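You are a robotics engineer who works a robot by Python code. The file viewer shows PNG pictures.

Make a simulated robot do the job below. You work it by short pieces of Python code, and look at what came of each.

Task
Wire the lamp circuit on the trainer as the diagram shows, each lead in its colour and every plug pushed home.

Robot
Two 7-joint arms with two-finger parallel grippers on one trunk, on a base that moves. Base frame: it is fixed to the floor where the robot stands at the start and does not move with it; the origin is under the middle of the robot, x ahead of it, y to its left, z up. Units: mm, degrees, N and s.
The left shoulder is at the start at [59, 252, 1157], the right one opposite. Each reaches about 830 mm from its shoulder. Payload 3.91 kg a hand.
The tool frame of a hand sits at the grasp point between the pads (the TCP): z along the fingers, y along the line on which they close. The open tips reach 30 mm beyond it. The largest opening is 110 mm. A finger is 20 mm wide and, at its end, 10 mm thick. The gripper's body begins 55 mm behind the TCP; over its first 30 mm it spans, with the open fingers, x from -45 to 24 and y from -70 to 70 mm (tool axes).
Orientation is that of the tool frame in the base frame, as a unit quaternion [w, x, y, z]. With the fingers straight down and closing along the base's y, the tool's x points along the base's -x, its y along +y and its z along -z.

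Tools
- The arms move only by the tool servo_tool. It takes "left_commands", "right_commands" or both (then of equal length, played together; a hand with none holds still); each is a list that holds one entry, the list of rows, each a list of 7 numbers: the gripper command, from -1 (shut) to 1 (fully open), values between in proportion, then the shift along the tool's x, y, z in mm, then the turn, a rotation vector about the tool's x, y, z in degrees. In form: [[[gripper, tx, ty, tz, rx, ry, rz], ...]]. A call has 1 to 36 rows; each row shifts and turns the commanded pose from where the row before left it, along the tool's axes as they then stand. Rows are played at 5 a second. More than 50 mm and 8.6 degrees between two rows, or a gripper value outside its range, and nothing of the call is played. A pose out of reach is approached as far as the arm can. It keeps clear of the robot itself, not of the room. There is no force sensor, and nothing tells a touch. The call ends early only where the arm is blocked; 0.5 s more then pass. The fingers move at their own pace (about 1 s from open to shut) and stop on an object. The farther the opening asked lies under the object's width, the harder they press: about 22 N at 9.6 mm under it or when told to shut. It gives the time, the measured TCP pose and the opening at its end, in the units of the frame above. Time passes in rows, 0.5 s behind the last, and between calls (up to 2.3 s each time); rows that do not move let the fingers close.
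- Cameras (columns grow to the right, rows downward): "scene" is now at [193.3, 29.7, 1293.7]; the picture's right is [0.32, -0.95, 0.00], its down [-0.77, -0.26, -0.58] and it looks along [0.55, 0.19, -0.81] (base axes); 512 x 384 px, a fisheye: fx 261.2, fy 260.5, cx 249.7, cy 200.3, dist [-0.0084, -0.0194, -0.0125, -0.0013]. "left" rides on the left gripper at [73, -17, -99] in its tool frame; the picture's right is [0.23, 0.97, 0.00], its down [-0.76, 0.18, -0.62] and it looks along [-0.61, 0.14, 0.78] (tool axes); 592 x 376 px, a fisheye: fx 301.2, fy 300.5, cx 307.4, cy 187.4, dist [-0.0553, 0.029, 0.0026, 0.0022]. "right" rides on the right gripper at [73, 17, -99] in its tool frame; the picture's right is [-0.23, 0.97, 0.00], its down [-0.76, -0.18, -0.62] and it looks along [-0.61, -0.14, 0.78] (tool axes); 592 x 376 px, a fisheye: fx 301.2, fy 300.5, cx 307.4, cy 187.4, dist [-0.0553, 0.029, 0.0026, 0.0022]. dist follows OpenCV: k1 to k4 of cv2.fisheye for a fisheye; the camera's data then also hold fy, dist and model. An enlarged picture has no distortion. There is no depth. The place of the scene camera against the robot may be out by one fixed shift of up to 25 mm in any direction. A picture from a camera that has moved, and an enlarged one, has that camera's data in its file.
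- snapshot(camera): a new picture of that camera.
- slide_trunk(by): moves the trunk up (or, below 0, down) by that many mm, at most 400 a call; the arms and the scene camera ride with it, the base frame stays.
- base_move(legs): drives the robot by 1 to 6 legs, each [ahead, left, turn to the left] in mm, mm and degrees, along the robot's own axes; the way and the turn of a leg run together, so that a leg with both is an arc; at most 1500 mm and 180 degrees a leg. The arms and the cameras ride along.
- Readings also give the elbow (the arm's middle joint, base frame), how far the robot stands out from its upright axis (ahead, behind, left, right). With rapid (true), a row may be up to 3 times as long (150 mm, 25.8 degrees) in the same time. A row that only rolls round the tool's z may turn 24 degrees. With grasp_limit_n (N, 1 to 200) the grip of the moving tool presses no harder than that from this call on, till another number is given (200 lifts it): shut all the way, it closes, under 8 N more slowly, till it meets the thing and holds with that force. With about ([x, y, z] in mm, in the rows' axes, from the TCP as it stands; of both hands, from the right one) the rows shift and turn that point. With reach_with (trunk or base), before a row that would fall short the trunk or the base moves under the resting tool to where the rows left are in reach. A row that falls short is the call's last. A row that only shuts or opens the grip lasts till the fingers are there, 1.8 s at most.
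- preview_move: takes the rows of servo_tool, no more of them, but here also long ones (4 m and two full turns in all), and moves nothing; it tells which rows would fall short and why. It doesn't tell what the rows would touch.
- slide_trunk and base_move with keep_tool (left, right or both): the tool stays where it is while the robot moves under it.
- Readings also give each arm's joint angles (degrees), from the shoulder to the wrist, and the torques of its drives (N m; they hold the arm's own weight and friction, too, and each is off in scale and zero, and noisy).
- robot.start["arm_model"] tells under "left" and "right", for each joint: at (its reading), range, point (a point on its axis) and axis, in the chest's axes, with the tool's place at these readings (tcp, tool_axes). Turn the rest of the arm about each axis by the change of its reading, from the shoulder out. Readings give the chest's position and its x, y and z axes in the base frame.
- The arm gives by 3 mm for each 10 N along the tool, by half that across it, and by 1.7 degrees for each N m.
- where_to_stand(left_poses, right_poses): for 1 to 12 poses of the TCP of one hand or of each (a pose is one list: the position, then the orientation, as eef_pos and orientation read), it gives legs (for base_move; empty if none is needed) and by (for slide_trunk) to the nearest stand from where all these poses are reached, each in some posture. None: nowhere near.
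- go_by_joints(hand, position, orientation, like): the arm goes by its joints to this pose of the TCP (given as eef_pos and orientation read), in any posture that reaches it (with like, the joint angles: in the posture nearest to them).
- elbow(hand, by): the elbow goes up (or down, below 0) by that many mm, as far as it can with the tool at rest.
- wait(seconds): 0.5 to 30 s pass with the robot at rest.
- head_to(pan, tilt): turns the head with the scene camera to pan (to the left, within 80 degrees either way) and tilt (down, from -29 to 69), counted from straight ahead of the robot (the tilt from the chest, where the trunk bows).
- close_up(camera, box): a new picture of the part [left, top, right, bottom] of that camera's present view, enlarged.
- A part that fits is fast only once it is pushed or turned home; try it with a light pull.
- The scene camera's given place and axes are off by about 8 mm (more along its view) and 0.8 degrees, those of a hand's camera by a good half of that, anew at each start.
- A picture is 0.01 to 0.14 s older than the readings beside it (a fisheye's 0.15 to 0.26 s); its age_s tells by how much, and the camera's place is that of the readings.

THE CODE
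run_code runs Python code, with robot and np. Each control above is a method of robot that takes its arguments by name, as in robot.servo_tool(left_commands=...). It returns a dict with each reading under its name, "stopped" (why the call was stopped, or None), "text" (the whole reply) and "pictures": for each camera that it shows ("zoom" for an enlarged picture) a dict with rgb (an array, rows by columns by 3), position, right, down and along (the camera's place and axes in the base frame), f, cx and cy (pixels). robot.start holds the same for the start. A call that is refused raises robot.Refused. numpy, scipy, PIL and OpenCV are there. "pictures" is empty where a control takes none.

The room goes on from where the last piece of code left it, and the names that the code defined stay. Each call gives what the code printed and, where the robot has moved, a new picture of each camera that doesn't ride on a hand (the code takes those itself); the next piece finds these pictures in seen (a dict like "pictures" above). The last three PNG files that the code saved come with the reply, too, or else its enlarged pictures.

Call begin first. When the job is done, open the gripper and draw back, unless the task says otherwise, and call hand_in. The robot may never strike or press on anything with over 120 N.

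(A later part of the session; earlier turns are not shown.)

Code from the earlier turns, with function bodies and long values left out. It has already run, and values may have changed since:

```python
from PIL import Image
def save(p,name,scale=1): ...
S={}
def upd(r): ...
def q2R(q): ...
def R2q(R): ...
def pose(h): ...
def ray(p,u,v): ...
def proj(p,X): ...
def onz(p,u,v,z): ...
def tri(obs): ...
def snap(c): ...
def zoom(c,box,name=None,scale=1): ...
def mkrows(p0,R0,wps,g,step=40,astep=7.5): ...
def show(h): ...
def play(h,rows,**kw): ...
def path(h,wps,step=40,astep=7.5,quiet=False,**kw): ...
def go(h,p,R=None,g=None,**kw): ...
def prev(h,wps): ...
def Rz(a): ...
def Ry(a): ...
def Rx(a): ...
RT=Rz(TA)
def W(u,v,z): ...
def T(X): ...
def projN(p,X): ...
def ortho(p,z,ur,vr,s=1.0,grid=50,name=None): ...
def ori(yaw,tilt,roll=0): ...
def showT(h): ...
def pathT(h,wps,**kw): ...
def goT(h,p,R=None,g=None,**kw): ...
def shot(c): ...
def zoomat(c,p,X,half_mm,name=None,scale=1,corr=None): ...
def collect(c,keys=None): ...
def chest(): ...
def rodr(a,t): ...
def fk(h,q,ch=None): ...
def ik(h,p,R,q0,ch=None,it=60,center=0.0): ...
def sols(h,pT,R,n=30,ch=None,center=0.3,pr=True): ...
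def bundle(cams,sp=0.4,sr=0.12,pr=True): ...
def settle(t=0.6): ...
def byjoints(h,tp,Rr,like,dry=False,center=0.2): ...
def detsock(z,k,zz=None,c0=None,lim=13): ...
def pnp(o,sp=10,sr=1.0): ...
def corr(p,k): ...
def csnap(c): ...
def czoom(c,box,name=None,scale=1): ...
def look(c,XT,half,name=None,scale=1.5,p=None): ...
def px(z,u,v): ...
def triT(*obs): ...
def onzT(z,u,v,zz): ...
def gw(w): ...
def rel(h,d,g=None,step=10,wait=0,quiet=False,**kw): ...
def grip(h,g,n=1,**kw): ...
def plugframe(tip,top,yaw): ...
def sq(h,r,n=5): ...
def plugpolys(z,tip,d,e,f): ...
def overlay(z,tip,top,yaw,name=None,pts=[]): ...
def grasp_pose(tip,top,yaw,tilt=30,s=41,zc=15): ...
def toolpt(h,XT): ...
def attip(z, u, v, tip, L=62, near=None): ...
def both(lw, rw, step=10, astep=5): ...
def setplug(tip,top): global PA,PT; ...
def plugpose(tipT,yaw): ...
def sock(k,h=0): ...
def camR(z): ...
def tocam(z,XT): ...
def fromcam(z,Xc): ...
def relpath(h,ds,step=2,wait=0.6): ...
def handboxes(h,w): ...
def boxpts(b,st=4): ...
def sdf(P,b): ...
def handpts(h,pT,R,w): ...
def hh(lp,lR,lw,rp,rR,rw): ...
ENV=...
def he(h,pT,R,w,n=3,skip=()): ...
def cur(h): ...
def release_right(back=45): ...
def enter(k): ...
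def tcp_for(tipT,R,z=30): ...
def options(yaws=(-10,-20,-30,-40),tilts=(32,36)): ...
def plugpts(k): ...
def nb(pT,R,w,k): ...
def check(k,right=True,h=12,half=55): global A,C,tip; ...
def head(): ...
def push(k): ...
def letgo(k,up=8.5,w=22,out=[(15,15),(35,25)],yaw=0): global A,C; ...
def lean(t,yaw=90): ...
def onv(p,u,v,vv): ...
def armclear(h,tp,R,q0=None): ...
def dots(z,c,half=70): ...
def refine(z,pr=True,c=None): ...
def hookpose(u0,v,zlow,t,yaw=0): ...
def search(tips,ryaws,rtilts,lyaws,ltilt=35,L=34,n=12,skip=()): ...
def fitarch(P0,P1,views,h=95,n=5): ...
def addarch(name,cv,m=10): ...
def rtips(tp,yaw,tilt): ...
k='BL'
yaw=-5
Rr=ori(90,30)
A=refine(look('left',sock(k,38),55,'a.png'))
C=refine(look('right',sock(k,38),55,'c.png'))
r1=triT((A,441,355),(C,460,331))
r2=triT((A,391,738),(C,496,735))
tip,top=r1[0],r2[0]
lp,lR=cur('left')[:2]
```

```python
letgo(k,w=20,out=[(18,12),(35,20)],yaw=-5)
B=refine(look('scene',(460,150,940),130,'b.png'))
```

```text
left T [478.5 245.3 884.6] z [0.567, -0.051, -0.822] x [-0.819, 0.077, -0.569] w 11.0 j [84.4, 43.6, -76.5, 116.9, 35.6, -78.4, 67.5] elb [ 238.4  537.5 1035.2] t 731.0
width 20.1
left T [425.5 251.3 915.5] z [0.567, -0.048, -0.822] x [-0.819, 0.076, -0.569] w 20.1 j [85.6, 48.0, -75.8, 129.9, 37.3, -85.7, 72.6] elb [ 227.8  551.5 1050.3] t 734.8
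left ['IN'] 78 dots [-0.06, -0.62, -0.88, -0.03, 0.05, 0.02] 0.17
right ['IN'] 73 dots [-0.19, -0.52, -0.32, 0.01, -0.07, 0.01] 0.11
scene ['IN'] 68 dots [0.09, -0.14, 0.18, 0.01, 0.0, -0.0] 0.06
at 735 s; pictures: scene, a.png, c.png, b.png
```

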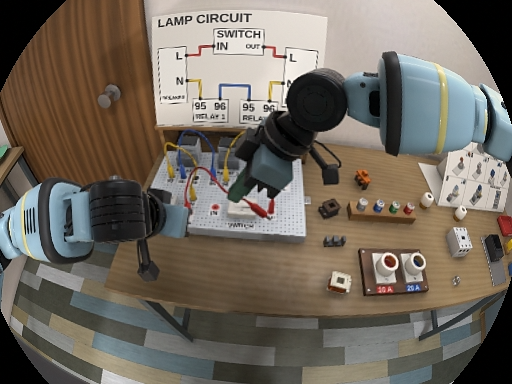

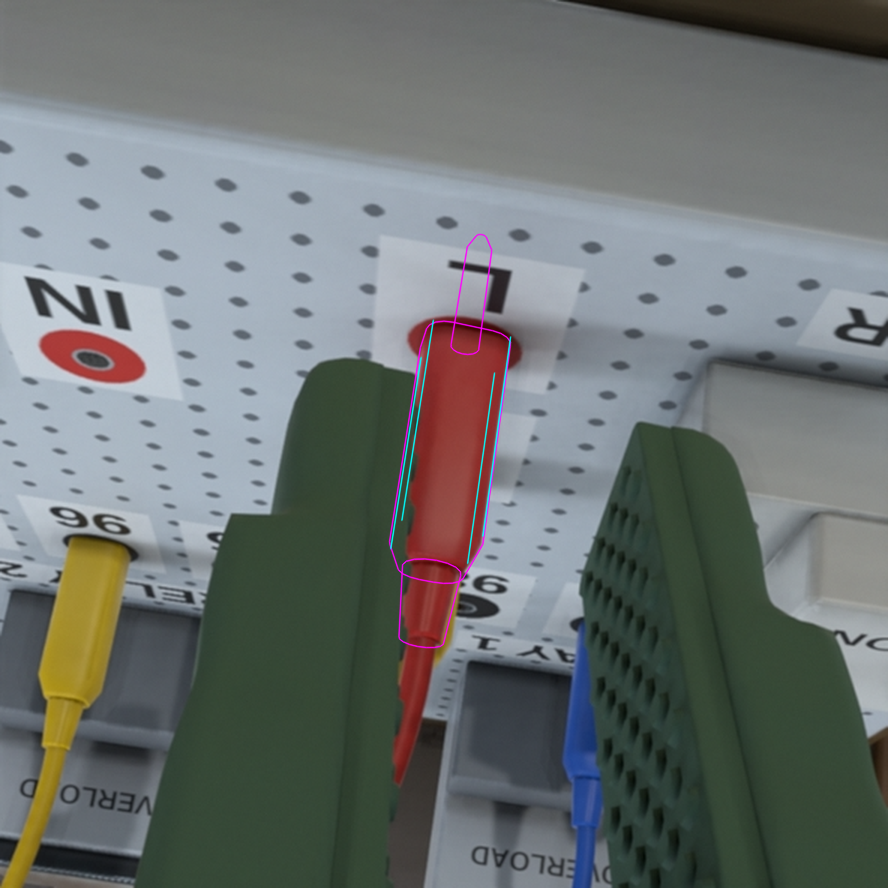

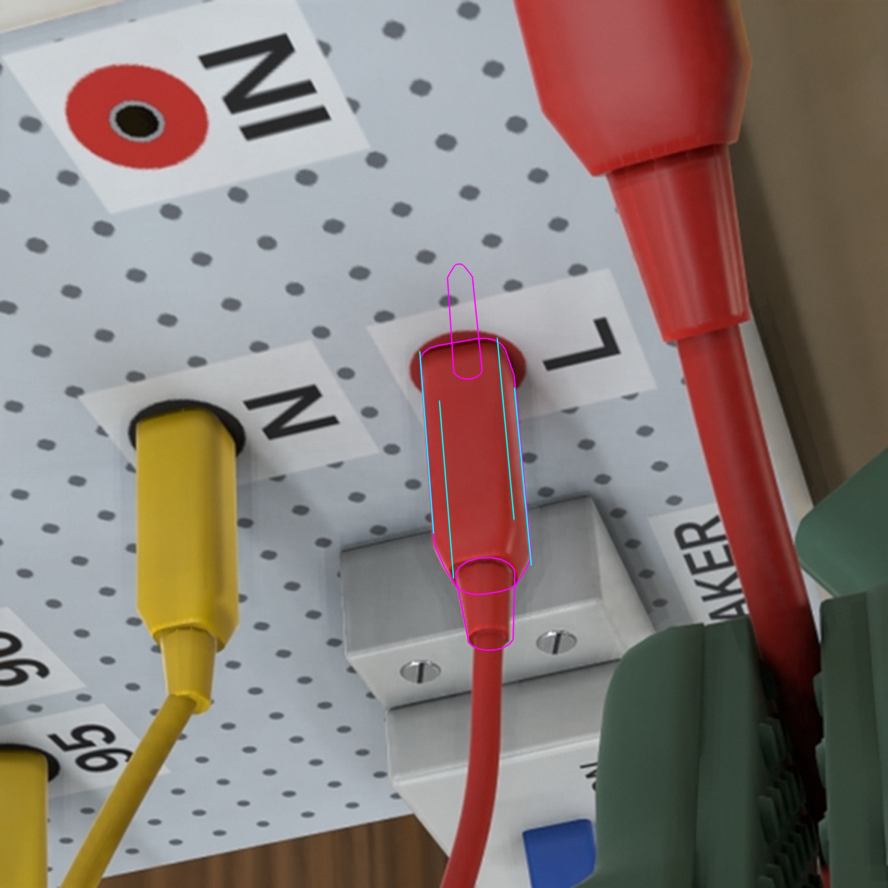

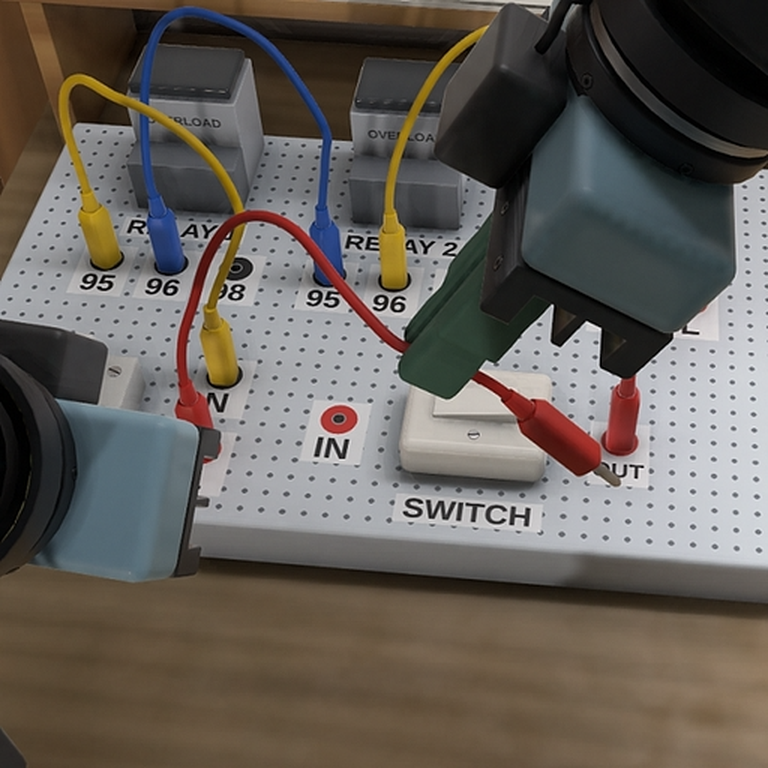

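```python
Lp=((392,205,945),ori(-42,35))
wps=[rtips((455,150,982),86,40),rtips((466,160,980),82,50)]
for p,R in wps: print(he('right',p,R,3,2),hh(np.array(Lp[0]),Lp[1],60,p,R,3)[:1],ik('right',W(*p),R,S['right_joint angles'])[2].round())
print(he('left',*Lp,60,2),ik('left',W(*Lp[0]),Lp[1],S['left_joint angles'])[:3])
pathT('right',wps,step=7,astep=3.5)
pathT('left',[((400,235,935),ori(-25,35)),Lp],step=10); grip('left',gw(60),2); settle(1.5)
A=refine(look('left',(460,128,925),60,'a.png')); B=refine(look('scene',(460,135,935),80,'b.png')); C=refine(look('right',(460,128,925),55,'c.png'))
```

```text
[(50.8, 'body', 'archR4'), (54.9, 'body', 'archR3')] [(67.5, 'box', 'body')] 38.0
[(34.8, 'body', 'archR4'), (39.7, 'body', 'archR3')] [(65.0, 'box', 'body')] 38.0
[(60.8, 'tip', 'plugBL'), (72.0, 'tip', 'board')] (array([ 91.3,  52.2, -77. , 133.3,  54.3, -67.8,  40.1]), np.float64(2.625763456619018e-05), np.float64(10.700398103891104))
right T [463.5 139.3 997.6] z [0.109, 0.756, -0.646] x [-0.093, -0.639, -0.764] w 2.7 j [123.5, 22.5, -109.2, 97.6, 113.3, -25.1, -21.0] elb [ 325.8 -277.9 1204.7] t 736.8
left T [391.5 203.9 945.8] z [0.43, -0.378, -0.82] x [-0.609, 0.549, -0.573] w 20.1 j [91.0, 51.9, -76.8, 133.3, 53.8, -68.2, 40.3] elb [ 224.3  569.9 1078.5] t 739.0
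width 59.6
left [] 40 dots [-0.49, 0.12, -0.37, -0.0, -0.01, -0.01] 0.1
scene ['IN'] 86 dots [0.09, -0.1, 0.15, 0.01, -0.0, -0.0] 0.06
right ['IN', 'R1_98'] 87 dots [0.44, -0.85, 0.09, -0.02, 0.02, -0.02] 0.11
at 741 s; pictures: scene, a.png, b.png, c.png
```

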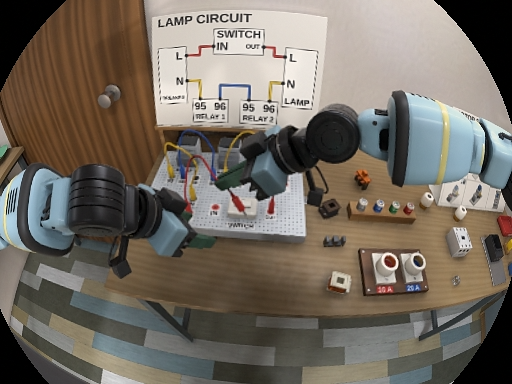

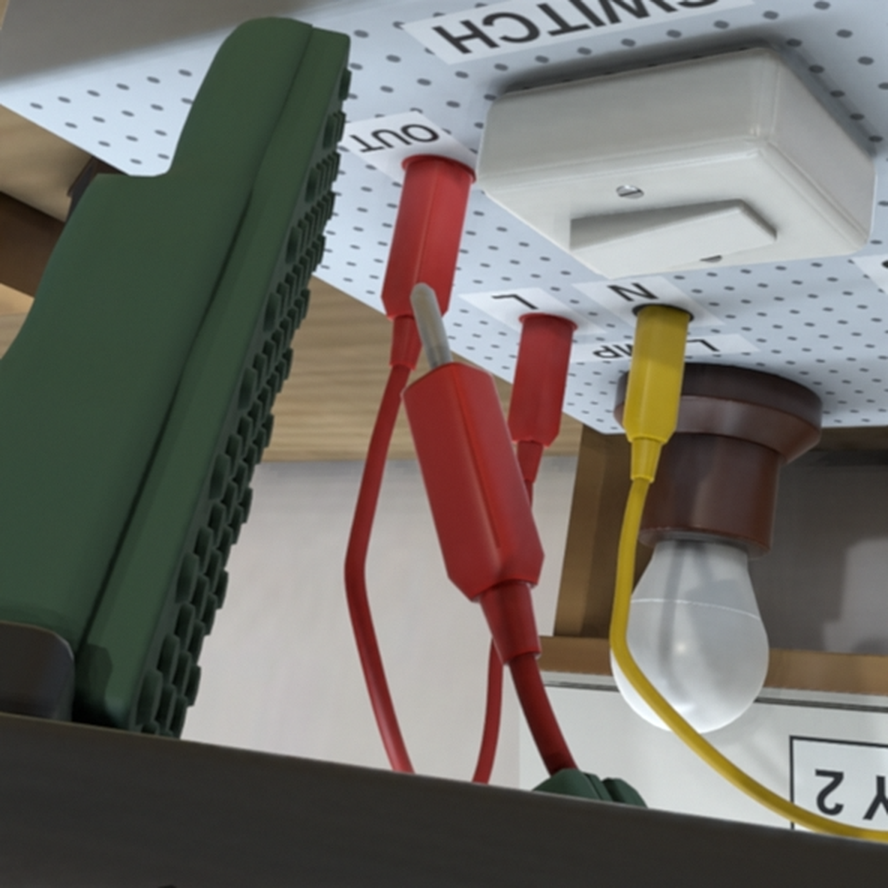

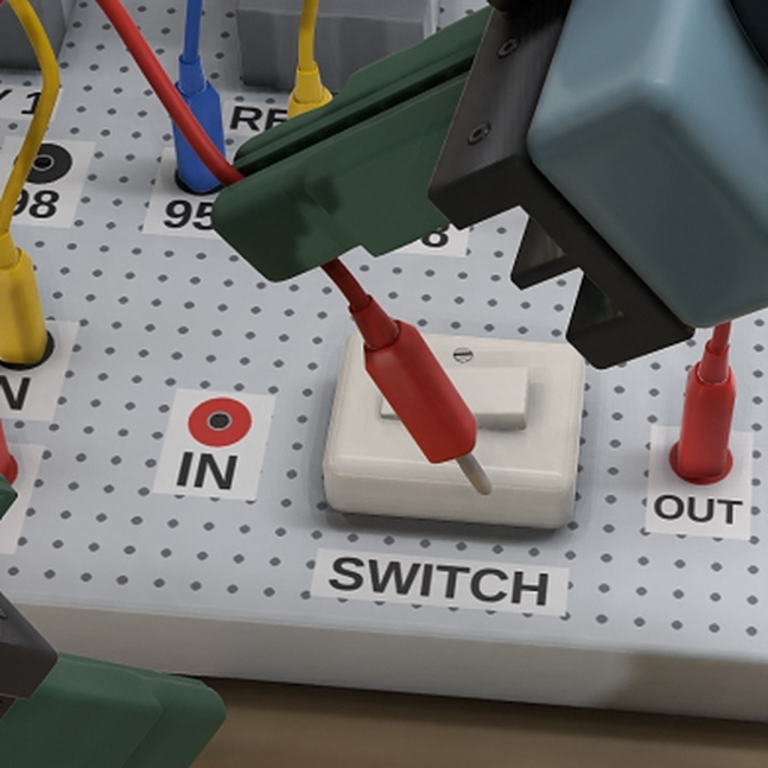

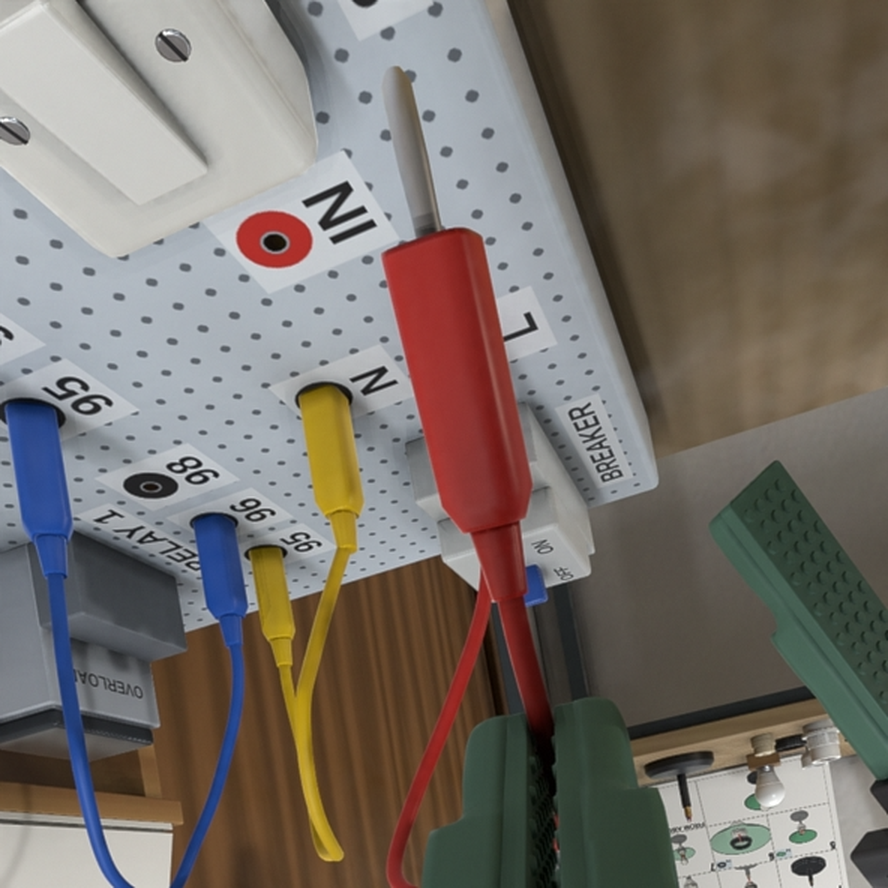

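```python
r1=triT((A,420,285),(B,487,492),(C,395,67)); r2=triT((A,522,657),(B,361,305),(C,510,597)); print(r1,r2); tip,top=r1[0],r2[0]; print(np.linalg.norm(tip-top))
ims=[]
for yaw in (-15,-5,5,15):
    a=overlay(A,tip,top,yaw)[270:690,370:590]; b=overlay(B,tip,top,yaw)[280:510,310:530]; c=overlay(C,tip,top,yaw)[200:620,350:570]; ims.append(np.vstack([a,b,c]))
Image.fromarray(np.hstack(ims)).save('o.png')
options(yaws=(0,-10,-20,-30),tilts=(35,39))
```

```text
(array([458.8, 114.2, 900.8]), [0.2, 0.2, 0.2]) (array([463. , 141.1, 956.6]), [0.3, 0.4, 0.4])
62.0941610701559
0 35 [449.8 137.8 949.6] [(-8.9, 'body', 'body')] [(-8.9, 'body', 'body')] [(45.3, 'tip', 'switch'), (45.6, 'tip', 'archR2')] [(72.8, 'tip', 'switch')] 23
0 39 [448.6 137.4 948.9] [(-9.0, 'body', 'body')] [(-9.0, 'body', 'body')] [(44.8, 'tip', 'switch'), (45.9, 'tip', 'archR2')] [(73.3, 'tip', 'switch')] 21
-10 35 [450.  139.5 948.8] [(-1.4, 'body', 'body')] [(-2.8, 'body', 'fbase')] [(43.3, 'tip', 'switch'), (47.2, 'tip', 'archR2')] [(68.3, 'tip', 'switch')] 22
-10 39 [448.7 139.3 947.9] [(-1.1, 'body', 'body')] [(-1.1, 'body', 'body')] [(42.7, 'tip', 'switch'), (47.4, 'tip', 'archR2')] [(68.8, 'tip', 'switch')] 20
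-20 35 [450.5 141.3 947.9] [(4.7, 'fbase', 'fbase')] [(1.7, 'body', 'fbase')] [(41.5, 'tip', 'switch'), (49.6, 'tip', 'archR2')] [(63.5, 'tip', 'switch')] 23
-20 39 [449.2 141.2 947. ] [(7.2, 'body', 'body')] [(5.0, 'fbase', 'tip')] [(41.0, 'tip', 'switch'), (49.7, 'tip', 'archR2')] [(64.1, 'tip', 'switch')] 21
-30 35 [451.2 142.9 947.1] [(6.9, 'fbase', 'mid')] [(3.9, 'fbase', 'tip')] [(40.2, 'tip', 'switch'), (52.6, 'tip', 'archR2')] [(58.6, 'tip', 'switch')] 24
-30 39 [450.1 143.  946. ] [(10.3, 'fbase', 'mid')] [(6.2, 'fbase', 'tip')] [(39.9, 'tip', 'switch'), (52.8, 'tip', 'archR2')] [(59.2, 'tip', 'switch')] 22
at 741 s; pictures: o.png
```

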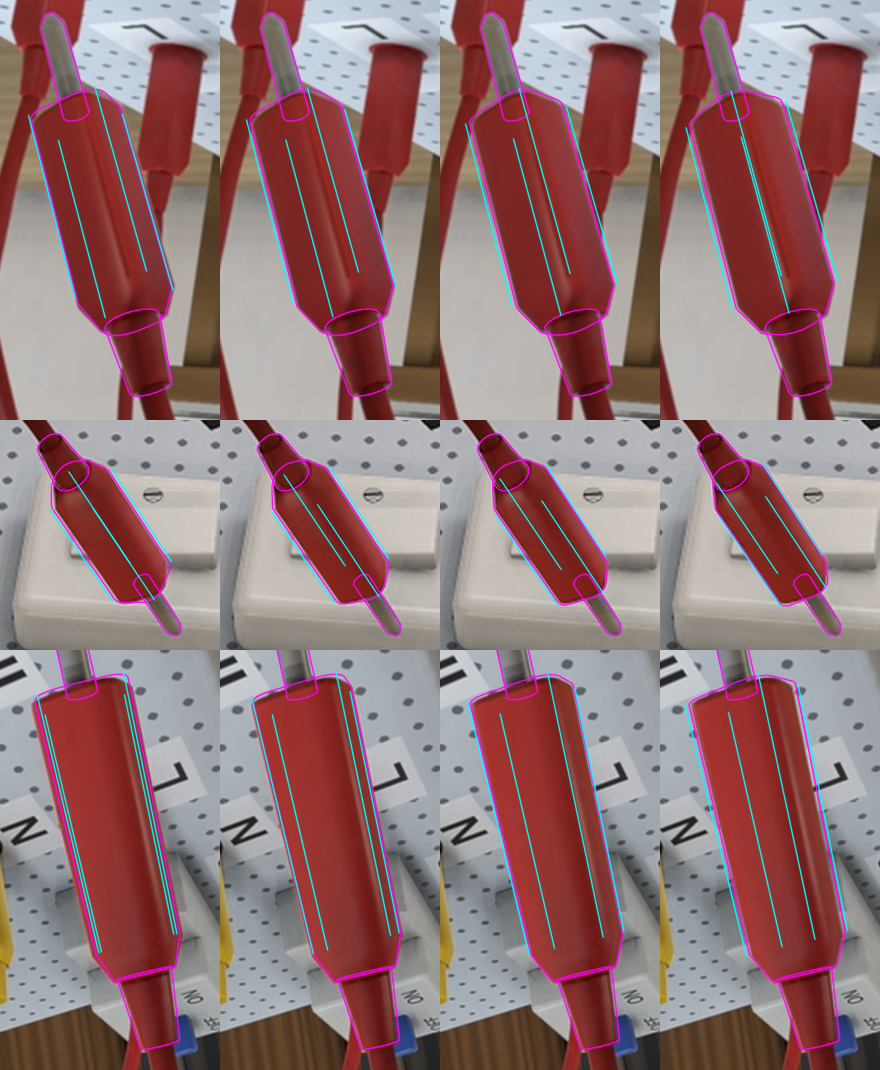

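```python
ENV['cableBL']=[(483,500),(215,250),(893,990)]
gp,gR,e=grasp_pose(tip,top,-22,39,s=35.5,zc=22)
rp,rR=cur('right')[:2]
for d in (50,30,20,10,0): print(d,hh(gp-e*d,gR,28,rp,rR,3)[:1],he('left',gp-e*d,gR,28,2))
grip('left',gw(28),2)
pathT('left',[(gp-e*55,gR),(gp-e*30,gR)],step=10); settle(0.6); pathT('left',[(gp,gR)],step=5); settle(0.8); showT('left')
A=refine(look('left',(tip+top)/2,50)); overlay(A,tip,top,0,'a.png'); C=refine(look('right',top,55)); overlay(C,tip,top,0,'c.png'); print(toolpt('left',tip),toolpt('left',top))
```

```text
50 [(31.3, 'body', 'body')] [(65.5, 'tip', 'switch'), (67.2, 'fbase', 'cableBL')]
30 [(17.4, 'body', 'body')] [(49.2, 'body', 'cableBL'), (54.5, 'tip', 'switch')]
20 [(14.2, 'body', 'body')] [(39.8, 'body', 'cableBL'), (49.2, 'tip', 'switch')]
10 [(11.2, 'body', 'body')] [(30.4, 'body', 'cableBL'), (44.1, 'tip', 'switch')]
0 [(8.7, 'fbase', 'mid')] [(21.0, 'body', 'cableBL'), (40.2, 'tip', 'switch')]
width 28.0
left T [420.2 151.5 943.7] z [0.533, -0.549, -0.643] x [-0.775, -0.012, -0.632] w 28.0 j [78.9, 45.7, -69.4, 128.9, 39.6, -57.7, 71.1] elb [ 221.3  544.7 1024.8] t 744.6
left T [449.3 140.2 948.1] z [0.542, -0.544, -0.641] x [-0.769, -0.013, -0.639] w 28.0 j [80.9, 42.1, -69.2, 123.0, 41.5, -57.3, 68.5] elb [ 241.1  528.4 1021.4] t 746.8
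left T [449.  140.4 948. ] z [0.541, -0.541, -0.643] x [-0.77, -0.013, -0.638] w 28.0 j [80.8, 42.1, -69.2, 123.1, 41.4, -57.3, 68.5] elb [ 237.3  530.1 1024.8] t 747.6
left ['R2_98'] 85 dots [0.28, -0.06, 0.35, -0.0, 0.02, -0.01] 0.12
right ['IN', 'R1_98'] 38 dots [0.42, -0.81, 0.16, -0.01, 0.01, 0.01] 0.12
[22.9  1.3 49.9] [-16.3   1.7   1.7]
at 748 s; pictures: scene, a.png, c.png
```

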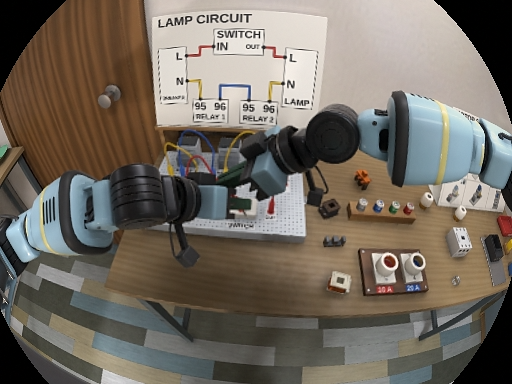

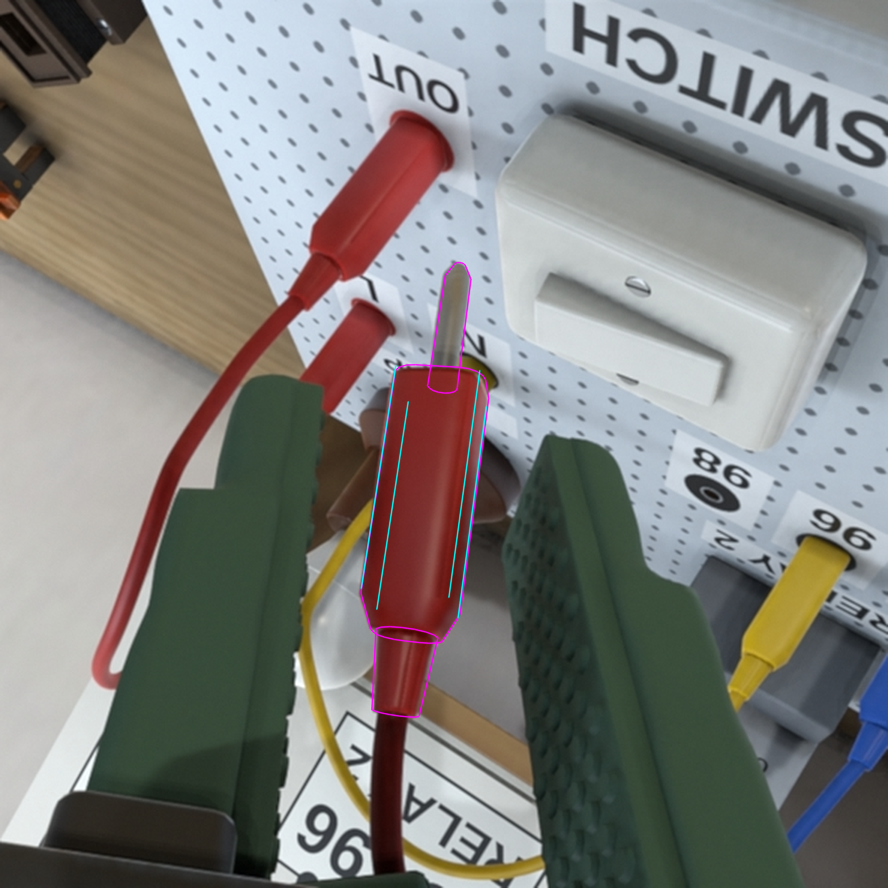

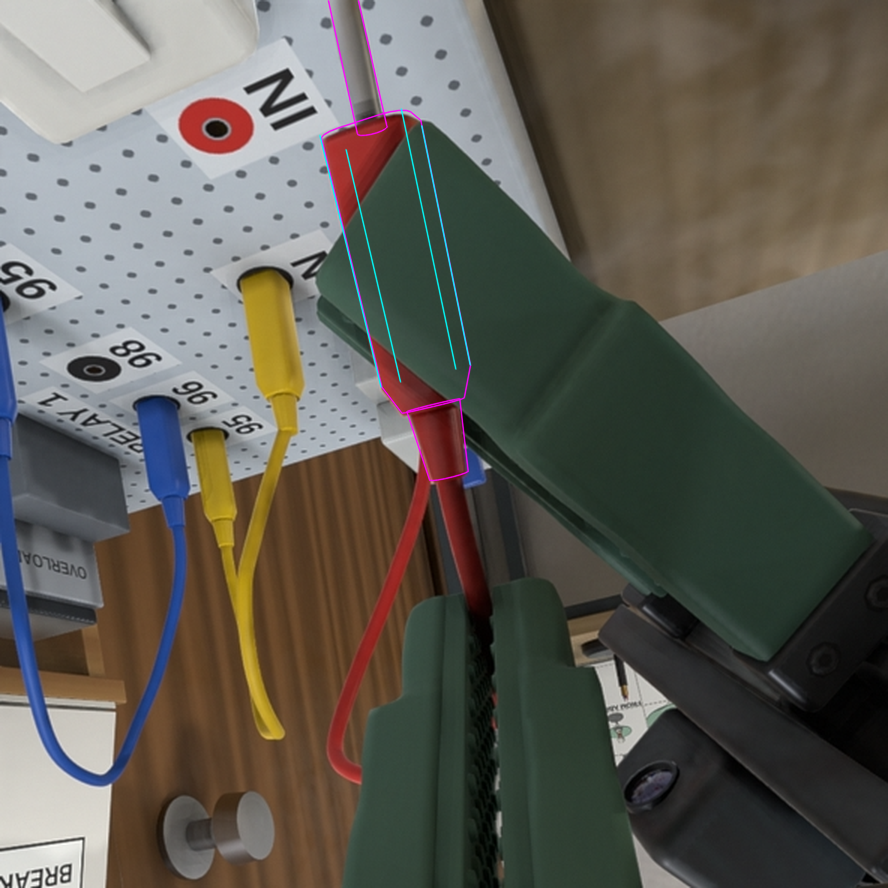

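```python
grip('left',gw(18),2); grip('left',-1,2)
assert 9<S['left_gripper_width']<14.5
rp,rR=cur('right')[:2]; Rt=RT.T@rR
print(he('right',rp-Rt[:,2]*45,rR,11,2))
release_right(45)
k='IN'; setplug(tip,top)
ENV['cableBL']=[(487,496),(235,249),(893,985)]
for yaw in (0,8,15,22):
    p,R=plugpose(sock(k,-18.5),yaw); p2,_=plugpose(sock(k,14),yaw)
    print(yaw,p,he('left',p,R,18,4),ik('left',W(*p),R,S['left_joint angles'])[1:3])
    for rp,ry,rt in [((495,65,1050),90,24),((480,55,1045),80,28)]:
        print('   ',rp,hh(p2,R,12,np.array(rp),ori(ry,rt),55)[:1],he('right',rp,ori(ry,rt),55,1))
B=look('scene',(480,180,940),100,'b.png')
```

```text
width 18.1
width 12.8
[(58.0, 'mid', 'archR3'), (64.5, 'mid', 'archR2')]
width 10.7
right T [ 458.3  105.4 1027.4] z [0.109, 0.756, -0.645] x [-0.09, -0.639, -0.764] w 10.7 j [125.6, 28.9, -106.5, 102.1, 114.7, -29.2, -22.2] elb [ 311.9 -312.1 1210.9] t 751.6
PT [22.8  1.4 49.9] PA [0.631, -0.005, 0.776] angle 39.1
0 [499.8 186.9 883.6] [(-0.0, 'mid', 'switch'), (3.3, 'body', 'cableBL'), (4.9, 'tip', 'board'), (18.8, 'fbase', 'plugBL')] (np.float64(3.1726891891961985e-05), np.float64(30.365269768180752))
    (495, 65, 1050) [(32.9, 'body', 'tip')] [(36.8, 'tip', 'archR4')]
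    (480, 55, 1045) [(32.5, 'body', 'tip')] [(36.1, 'tip', 'archR4')]
8 [500.1 185.  883.6] [(-2.1, 'mid', 'switch'), (4.9, 'tip', 'board'), (10.1, 'body', 'cableBL'), (21.4, 'fbase', 'plugBL')] (np.float64(0.00029335490700937593), np.float64(24.03447912667781))
    (495, 65, 1050) [(22.3, 'body', 'tip')] [(36.8, 'tip', 'archR4')]
    (480, 55, 1045) [(24.4, 'body', 'tip')] [(36.1, 'tip', 'archR4')]
15 [500.7 183.4 883.6] [(-3.2, 'mid', 'switch'), (4.9, 'tip', 'board'), (16.2, 'body', 'cableBL'), (23.5, 'fbase', 'plugBL')] (np.float64(2.2829844686718635e-06), np.float64(18.830931986429846))
    (495, 65, 1050) [(16.3, 'body', 'tip')] [(36.8, 'tip', 'archR4')]
    (480, 55, 1045) [(19.6, 'body', 'tip')] [(36.1, 'tip', 'archR4')]
22 [501.4 181.9 883.6] [(-4.1, 'mid', 'switch'), (4.9, 'tip', 'board'), (22.4, 'fbase', 'cableBL'), (25.8, 'fbase', 'plugBL')] (np.float64(7.002867410595847e-06), np.float64(14.000829955890723))
    (495, 65, 1050) [(14.6, 'body', 'tip')] [(36.8, 'tip', 'archR4')]
    (480, 55, 1045) [(18.7, 'body', 'tip')] [(36.1, 'tip', 'archR4')]
at 752 s; pictures: scene, b.png
```

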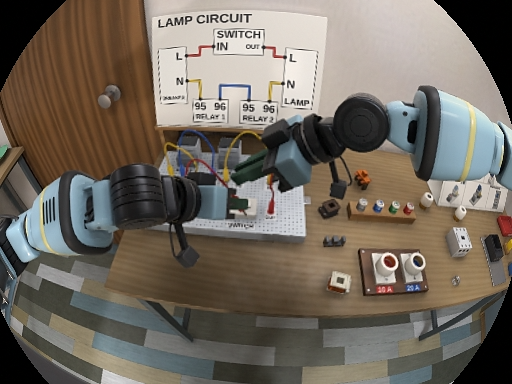

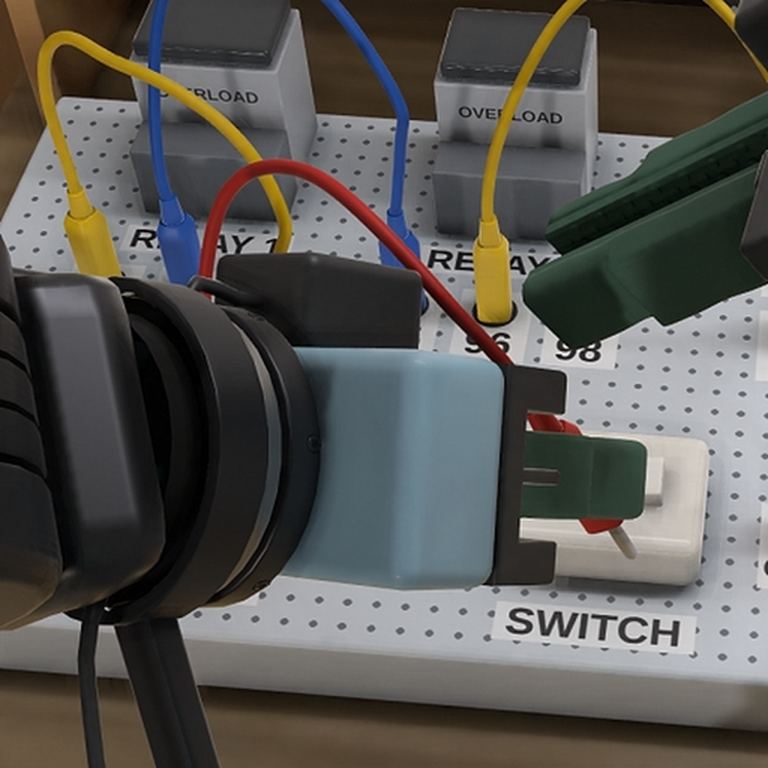

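```python
yaw=2; RS=((487,62,1047),ori(85,26))
wps=[((465,80,1045),ori(83,38)),RS]
lw=[plugpose((470,160,900),-10),plugpose((498,188,885),yaw),plugpose(sock(k,16),yaw)]
for p,R in wps: print(he('right',p,R,55,1),hh(*cur('left')[:2],13,np.array(p),R,55)[:1])
for p,R in lw: print(he('left',p,R,13,2),hh(p,R,13,np.array(RS[0]),RS[1],55)[:1])
pathT('right',wps,step=10,astep=4); grip('right',gw(55),2)
pathT('left',lw,step=6,astep=4); settle(0.8)
A=refine(look('left',sock(k,38),55,'a.png')); C=refine(look('right',sock(k,38),55,'c.png'))
```

```text
[(42.7, 'tip', 'archR3')] [(16.2, 'body', 'tip')]
[(35.2, 'tip', 'archR4')] [(44.9, 'body', 'tip')]
[(43.5, 'body', 'cableBL'), (51.5, 'tip', 'switch')] [(28.1, 'body', 'tip')]
[(19.7, 'fbase', 'cableBL'), (33.4, 'tip', 'archY20')] [(27.0, 'body', 'tip')]
[(4.9, 'body', 'cableBL'), (16.7, 'tip', 'switch')] [(27.0, 'body', 'tip')]
right T [ 487.1   61.8 1047.1] z [0.032, 0.434, -0.9] x [-0.081, -0.897, -0.435] w 10.7 j [133.0, 22.2, -108.5, 89.0, 120.2, -56.4, -27.2] elb [ 312.  -275.8 1262. ] t 753.6
width 54.9
left T [501.1 187.4 917.7] z [0.63, 0.026, -0.776] x [-0.776, -0.021, -0.631] w 12.8 j [87.2, 31.0, -76.7, 111.2, 30.3, -88.3, 76.2] elb [ 281.5  473.2 1042.9] t 758.8
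left ['IN', 'R2_98', 'R1_98'] 108 dots [-0.62, -0.65, 0.74, -0.08, -0.03, -0.03] 0.22
right ['IN', 'R1_98'] 95 dots [-1.11, -0.21, -0.28, 0.03, -0.08, -0.03] 0.1
at 760 s; pictures: scene, a.png, c.png
```

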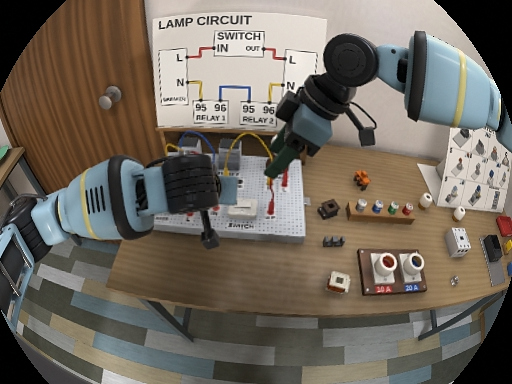

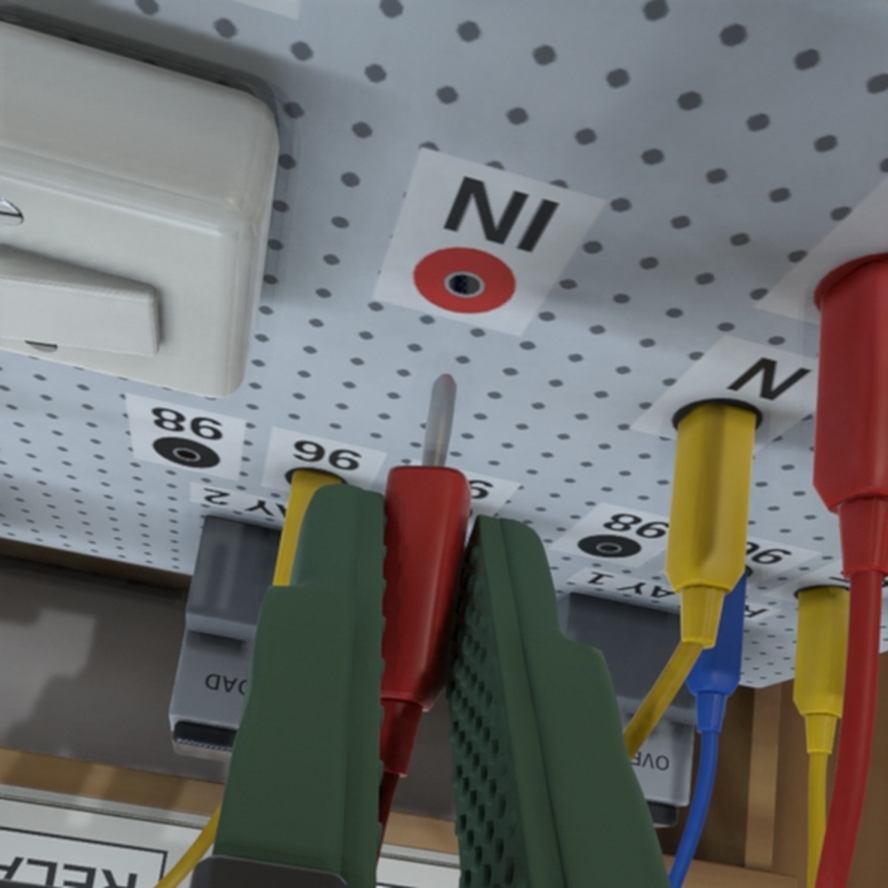

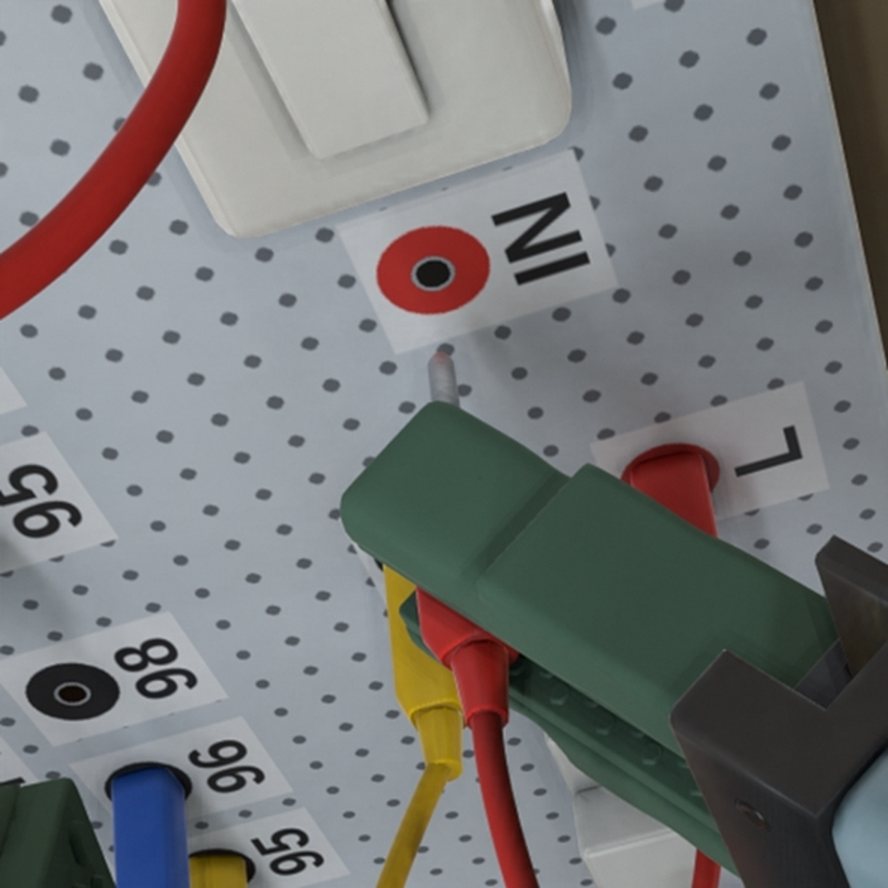

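```python
r1=triT((A,446,374),(C,440,353)); r2=triT((A,389,770),(C,487,716)); print(r1,r2); tip,top=r1[0],r2[0]; print(np.linalg.norm(tip-top))
setplug(tip,top); TC=tocam(A,tip); TC2=tocam(A,top)
overlay(A,tip,top,22,'b.png')
assert np.linalg.norm(tip[:2]-sock(k)[:2])<5 and abs(np.linalg.norm(tip-top)-62)<2
print(he('left',*plugpose(sock(k,-18.5),yaw),13,3))
goT('left',*plugpose(sock(k,9),yaw),step=3); settle(0.7); check(k,right=False)
enter(k)
```

```text
(array([514. , 188. , 865.2]), [0.1, 0.1]) (array([514.1, 187.9, 927.1]), [0.2, 0.2])
61.973144558508444
PT [23.1  0.1 49.1] PA [0.632, -0.004, 0.775] angle 39.2
[(3.2, 'mid', 'switch'), (4.4, 'body', 'cableBL'), (4.5, 'tip', 'board')]
left T [500.2 188.7 909.9] z [0.63, 0.024, -0.776] x [-0.776, -0.022, -0.63] w 12.8 j [86.4, 31.0, -77.1, 110.7, 29.3, -87.5, 76.3] elb [ 275.7  472.6 1033.9] t 760.5
left ['IN', 'R2_98', 'R1_98'] 94 dots [0.24, -0.71, 0.58, -0.06, 0.02, -0.04] 0.23
tip-socket (rigid grasp) [ 0.5 -0.6  8. ] torques [15.99, 0.52, 6.02, 3.66, -0.89, -0.09, -0.11]
left T [499.4 187.7 905.6] z [0.63, 0.024, -0.776] x [-0.776, -0.022, -0.63] w 12.8 j [85.9, 31.1, -77.3, 110.7, 28.8, -87.2, 76.5] elb [ 278.2  473.2 1032.2] t 762.7
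left ['IN', 'R2_98', 'R1_98'] 92 dots [-0.43, -0.08, -0.68, 0.03, 0.01, -0.01] 0.23
tip-socket (rigid grasp) [-0.4 -0.   3.2] torques [15.68, 0.86, 5.9, 3.84, -0.89, -0.11, -0.12]
left T [499.6 187.8 896.9] z [0.628, 0.025, -0.778] x [-0.777, -0.024, -0.629] w 12.8 j [86.0, 31.2, -78.5, 110.1, 28.5, -86.0, 77.1] elb [ 277.4  475.3 1033.4] t 764.5
left ['R2_98'] 84 dots [-1.26, -0.61, 0.37, -0.06, 0.02, 0.08] 0.26
tip-socket (rigid grasp) [-0.1 -0.1 -4.8] torques [15.59, 0.87, 6.01, 3.29, -1.06, -0.21, -0.13]
right ['R1_98'] 77 dots [-1.13, -0.23, -0.15, 0.03, -0.08, -0.03] 0.11
at 765 s; pictures: scene, b.png, a.png, c.png
```

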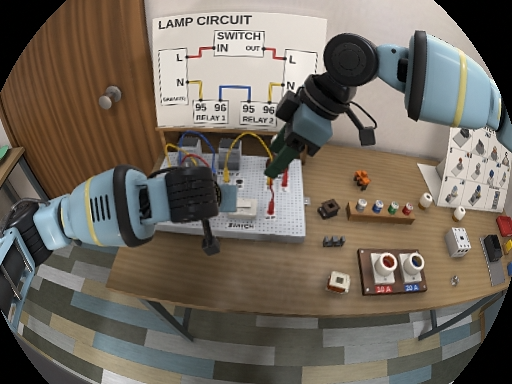

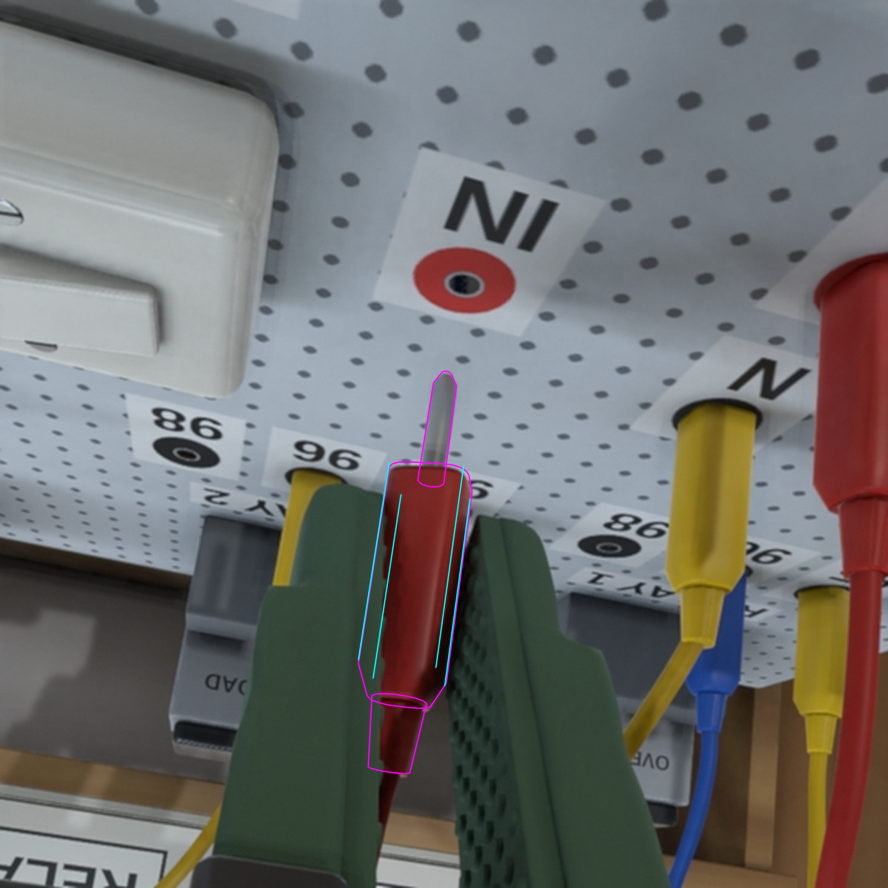

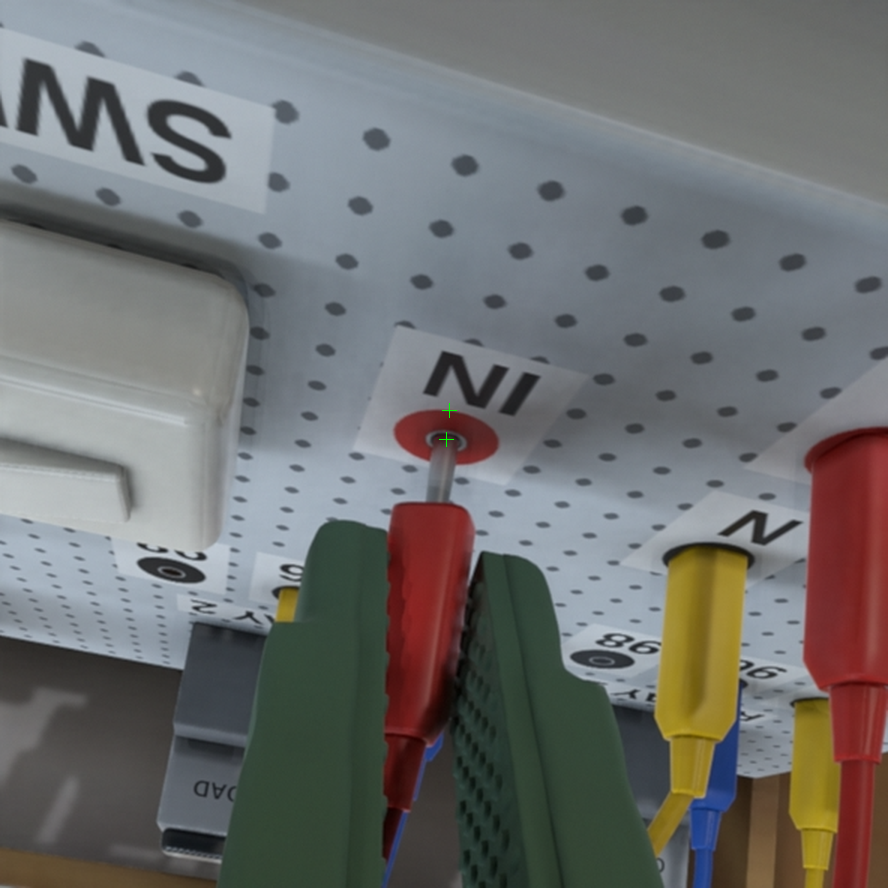

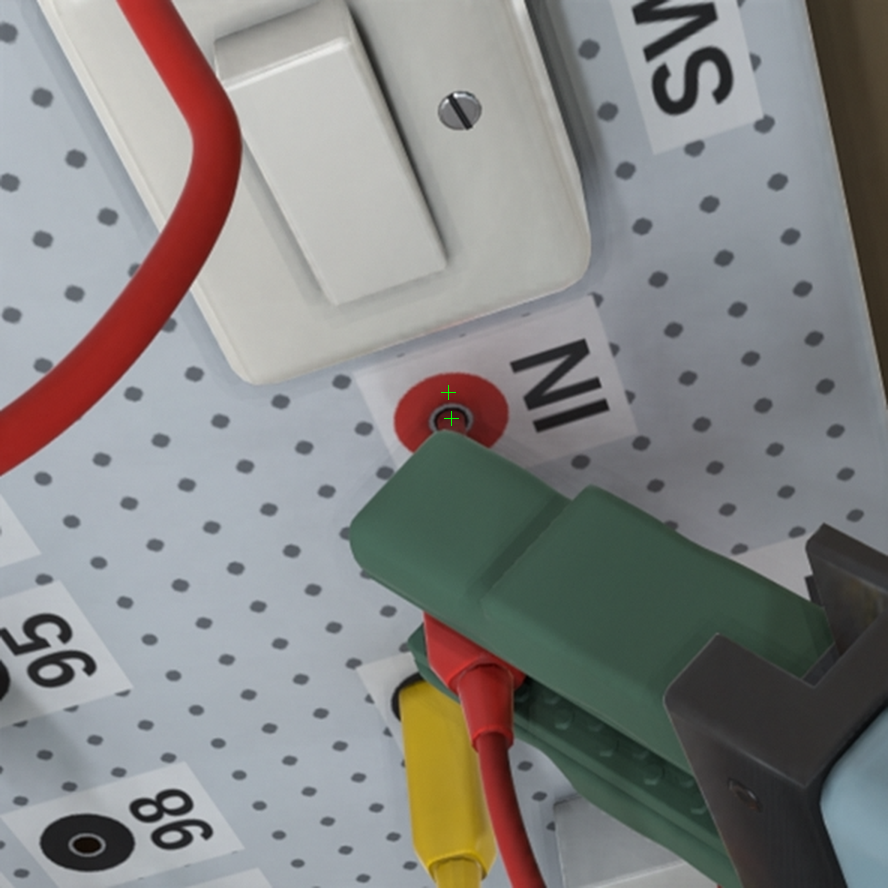

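```python
push(k)
```

```text
left T [500.5 187.4 884.8] z [0.632, 0.026, -0.774] x [-0.774, -0.022, -0.633] w 12.8 j [84.7, 30.9, -79.0, 109.1, 26.9, -84.8, 77.3] elb [ 274.6  472.5 1025.8] t 767.5
left [] 74 dots [-0.62, 0.06, 0.13, 0.0, 0.03, 0.07] 0.23
tip-socket (rigid grasp) [  0.   -0.1 -16.9] torques [12.51, 1.08, 3.77, 1.73, -0.58, 0.07, -0.12]
w 12.8
left T [499.6 188.7 883.6] z [0.633, 0.026, -0.773] x [-0.773, -0.024, -0.634] w 12.8 j [84.4, 30.9, -79.0, 109.0, 26.5, -84.6, 77.4] elb [ 272.3  475.6 1023.4] t 768.8
left [] 71 dots [-1.65, -0.6, -0.91, 0.05, 0.02, -0.03] 0.24
tip-socket (rigid grasp) [  0.2  -0.1 -18.4] torques [10.74, 1.12, 2.32, 1.23, -0.08, 0.12, -0.1]
left T [499.8 188.8 883.3] z [0.64, 0.028, -0.768] x [-0.767, -0.028, -0.641] w 12.8 j [84.2, 30.9, -79.0, 109.0, 25.8, -84.5, 77.7] elb [ 274.   472.7 1024.5] t 770.3
left [] 71 dots [0.22, 0.19, 0.28, -0.07, 0.05, -0.02] 0.24
tip-socket (rigid grasp) [  0.7  -0.1 -18.6] torques [8.38, 1.14, 0.71, 0.55, 0.59, 0.2, -0.11]
right ['R1_98'] 75 dots [0.78, 0.23, -1.02, 0.0, 0.05, -0.02] 0.1
at 770 s; pictures: scene, a.png, c.png
```

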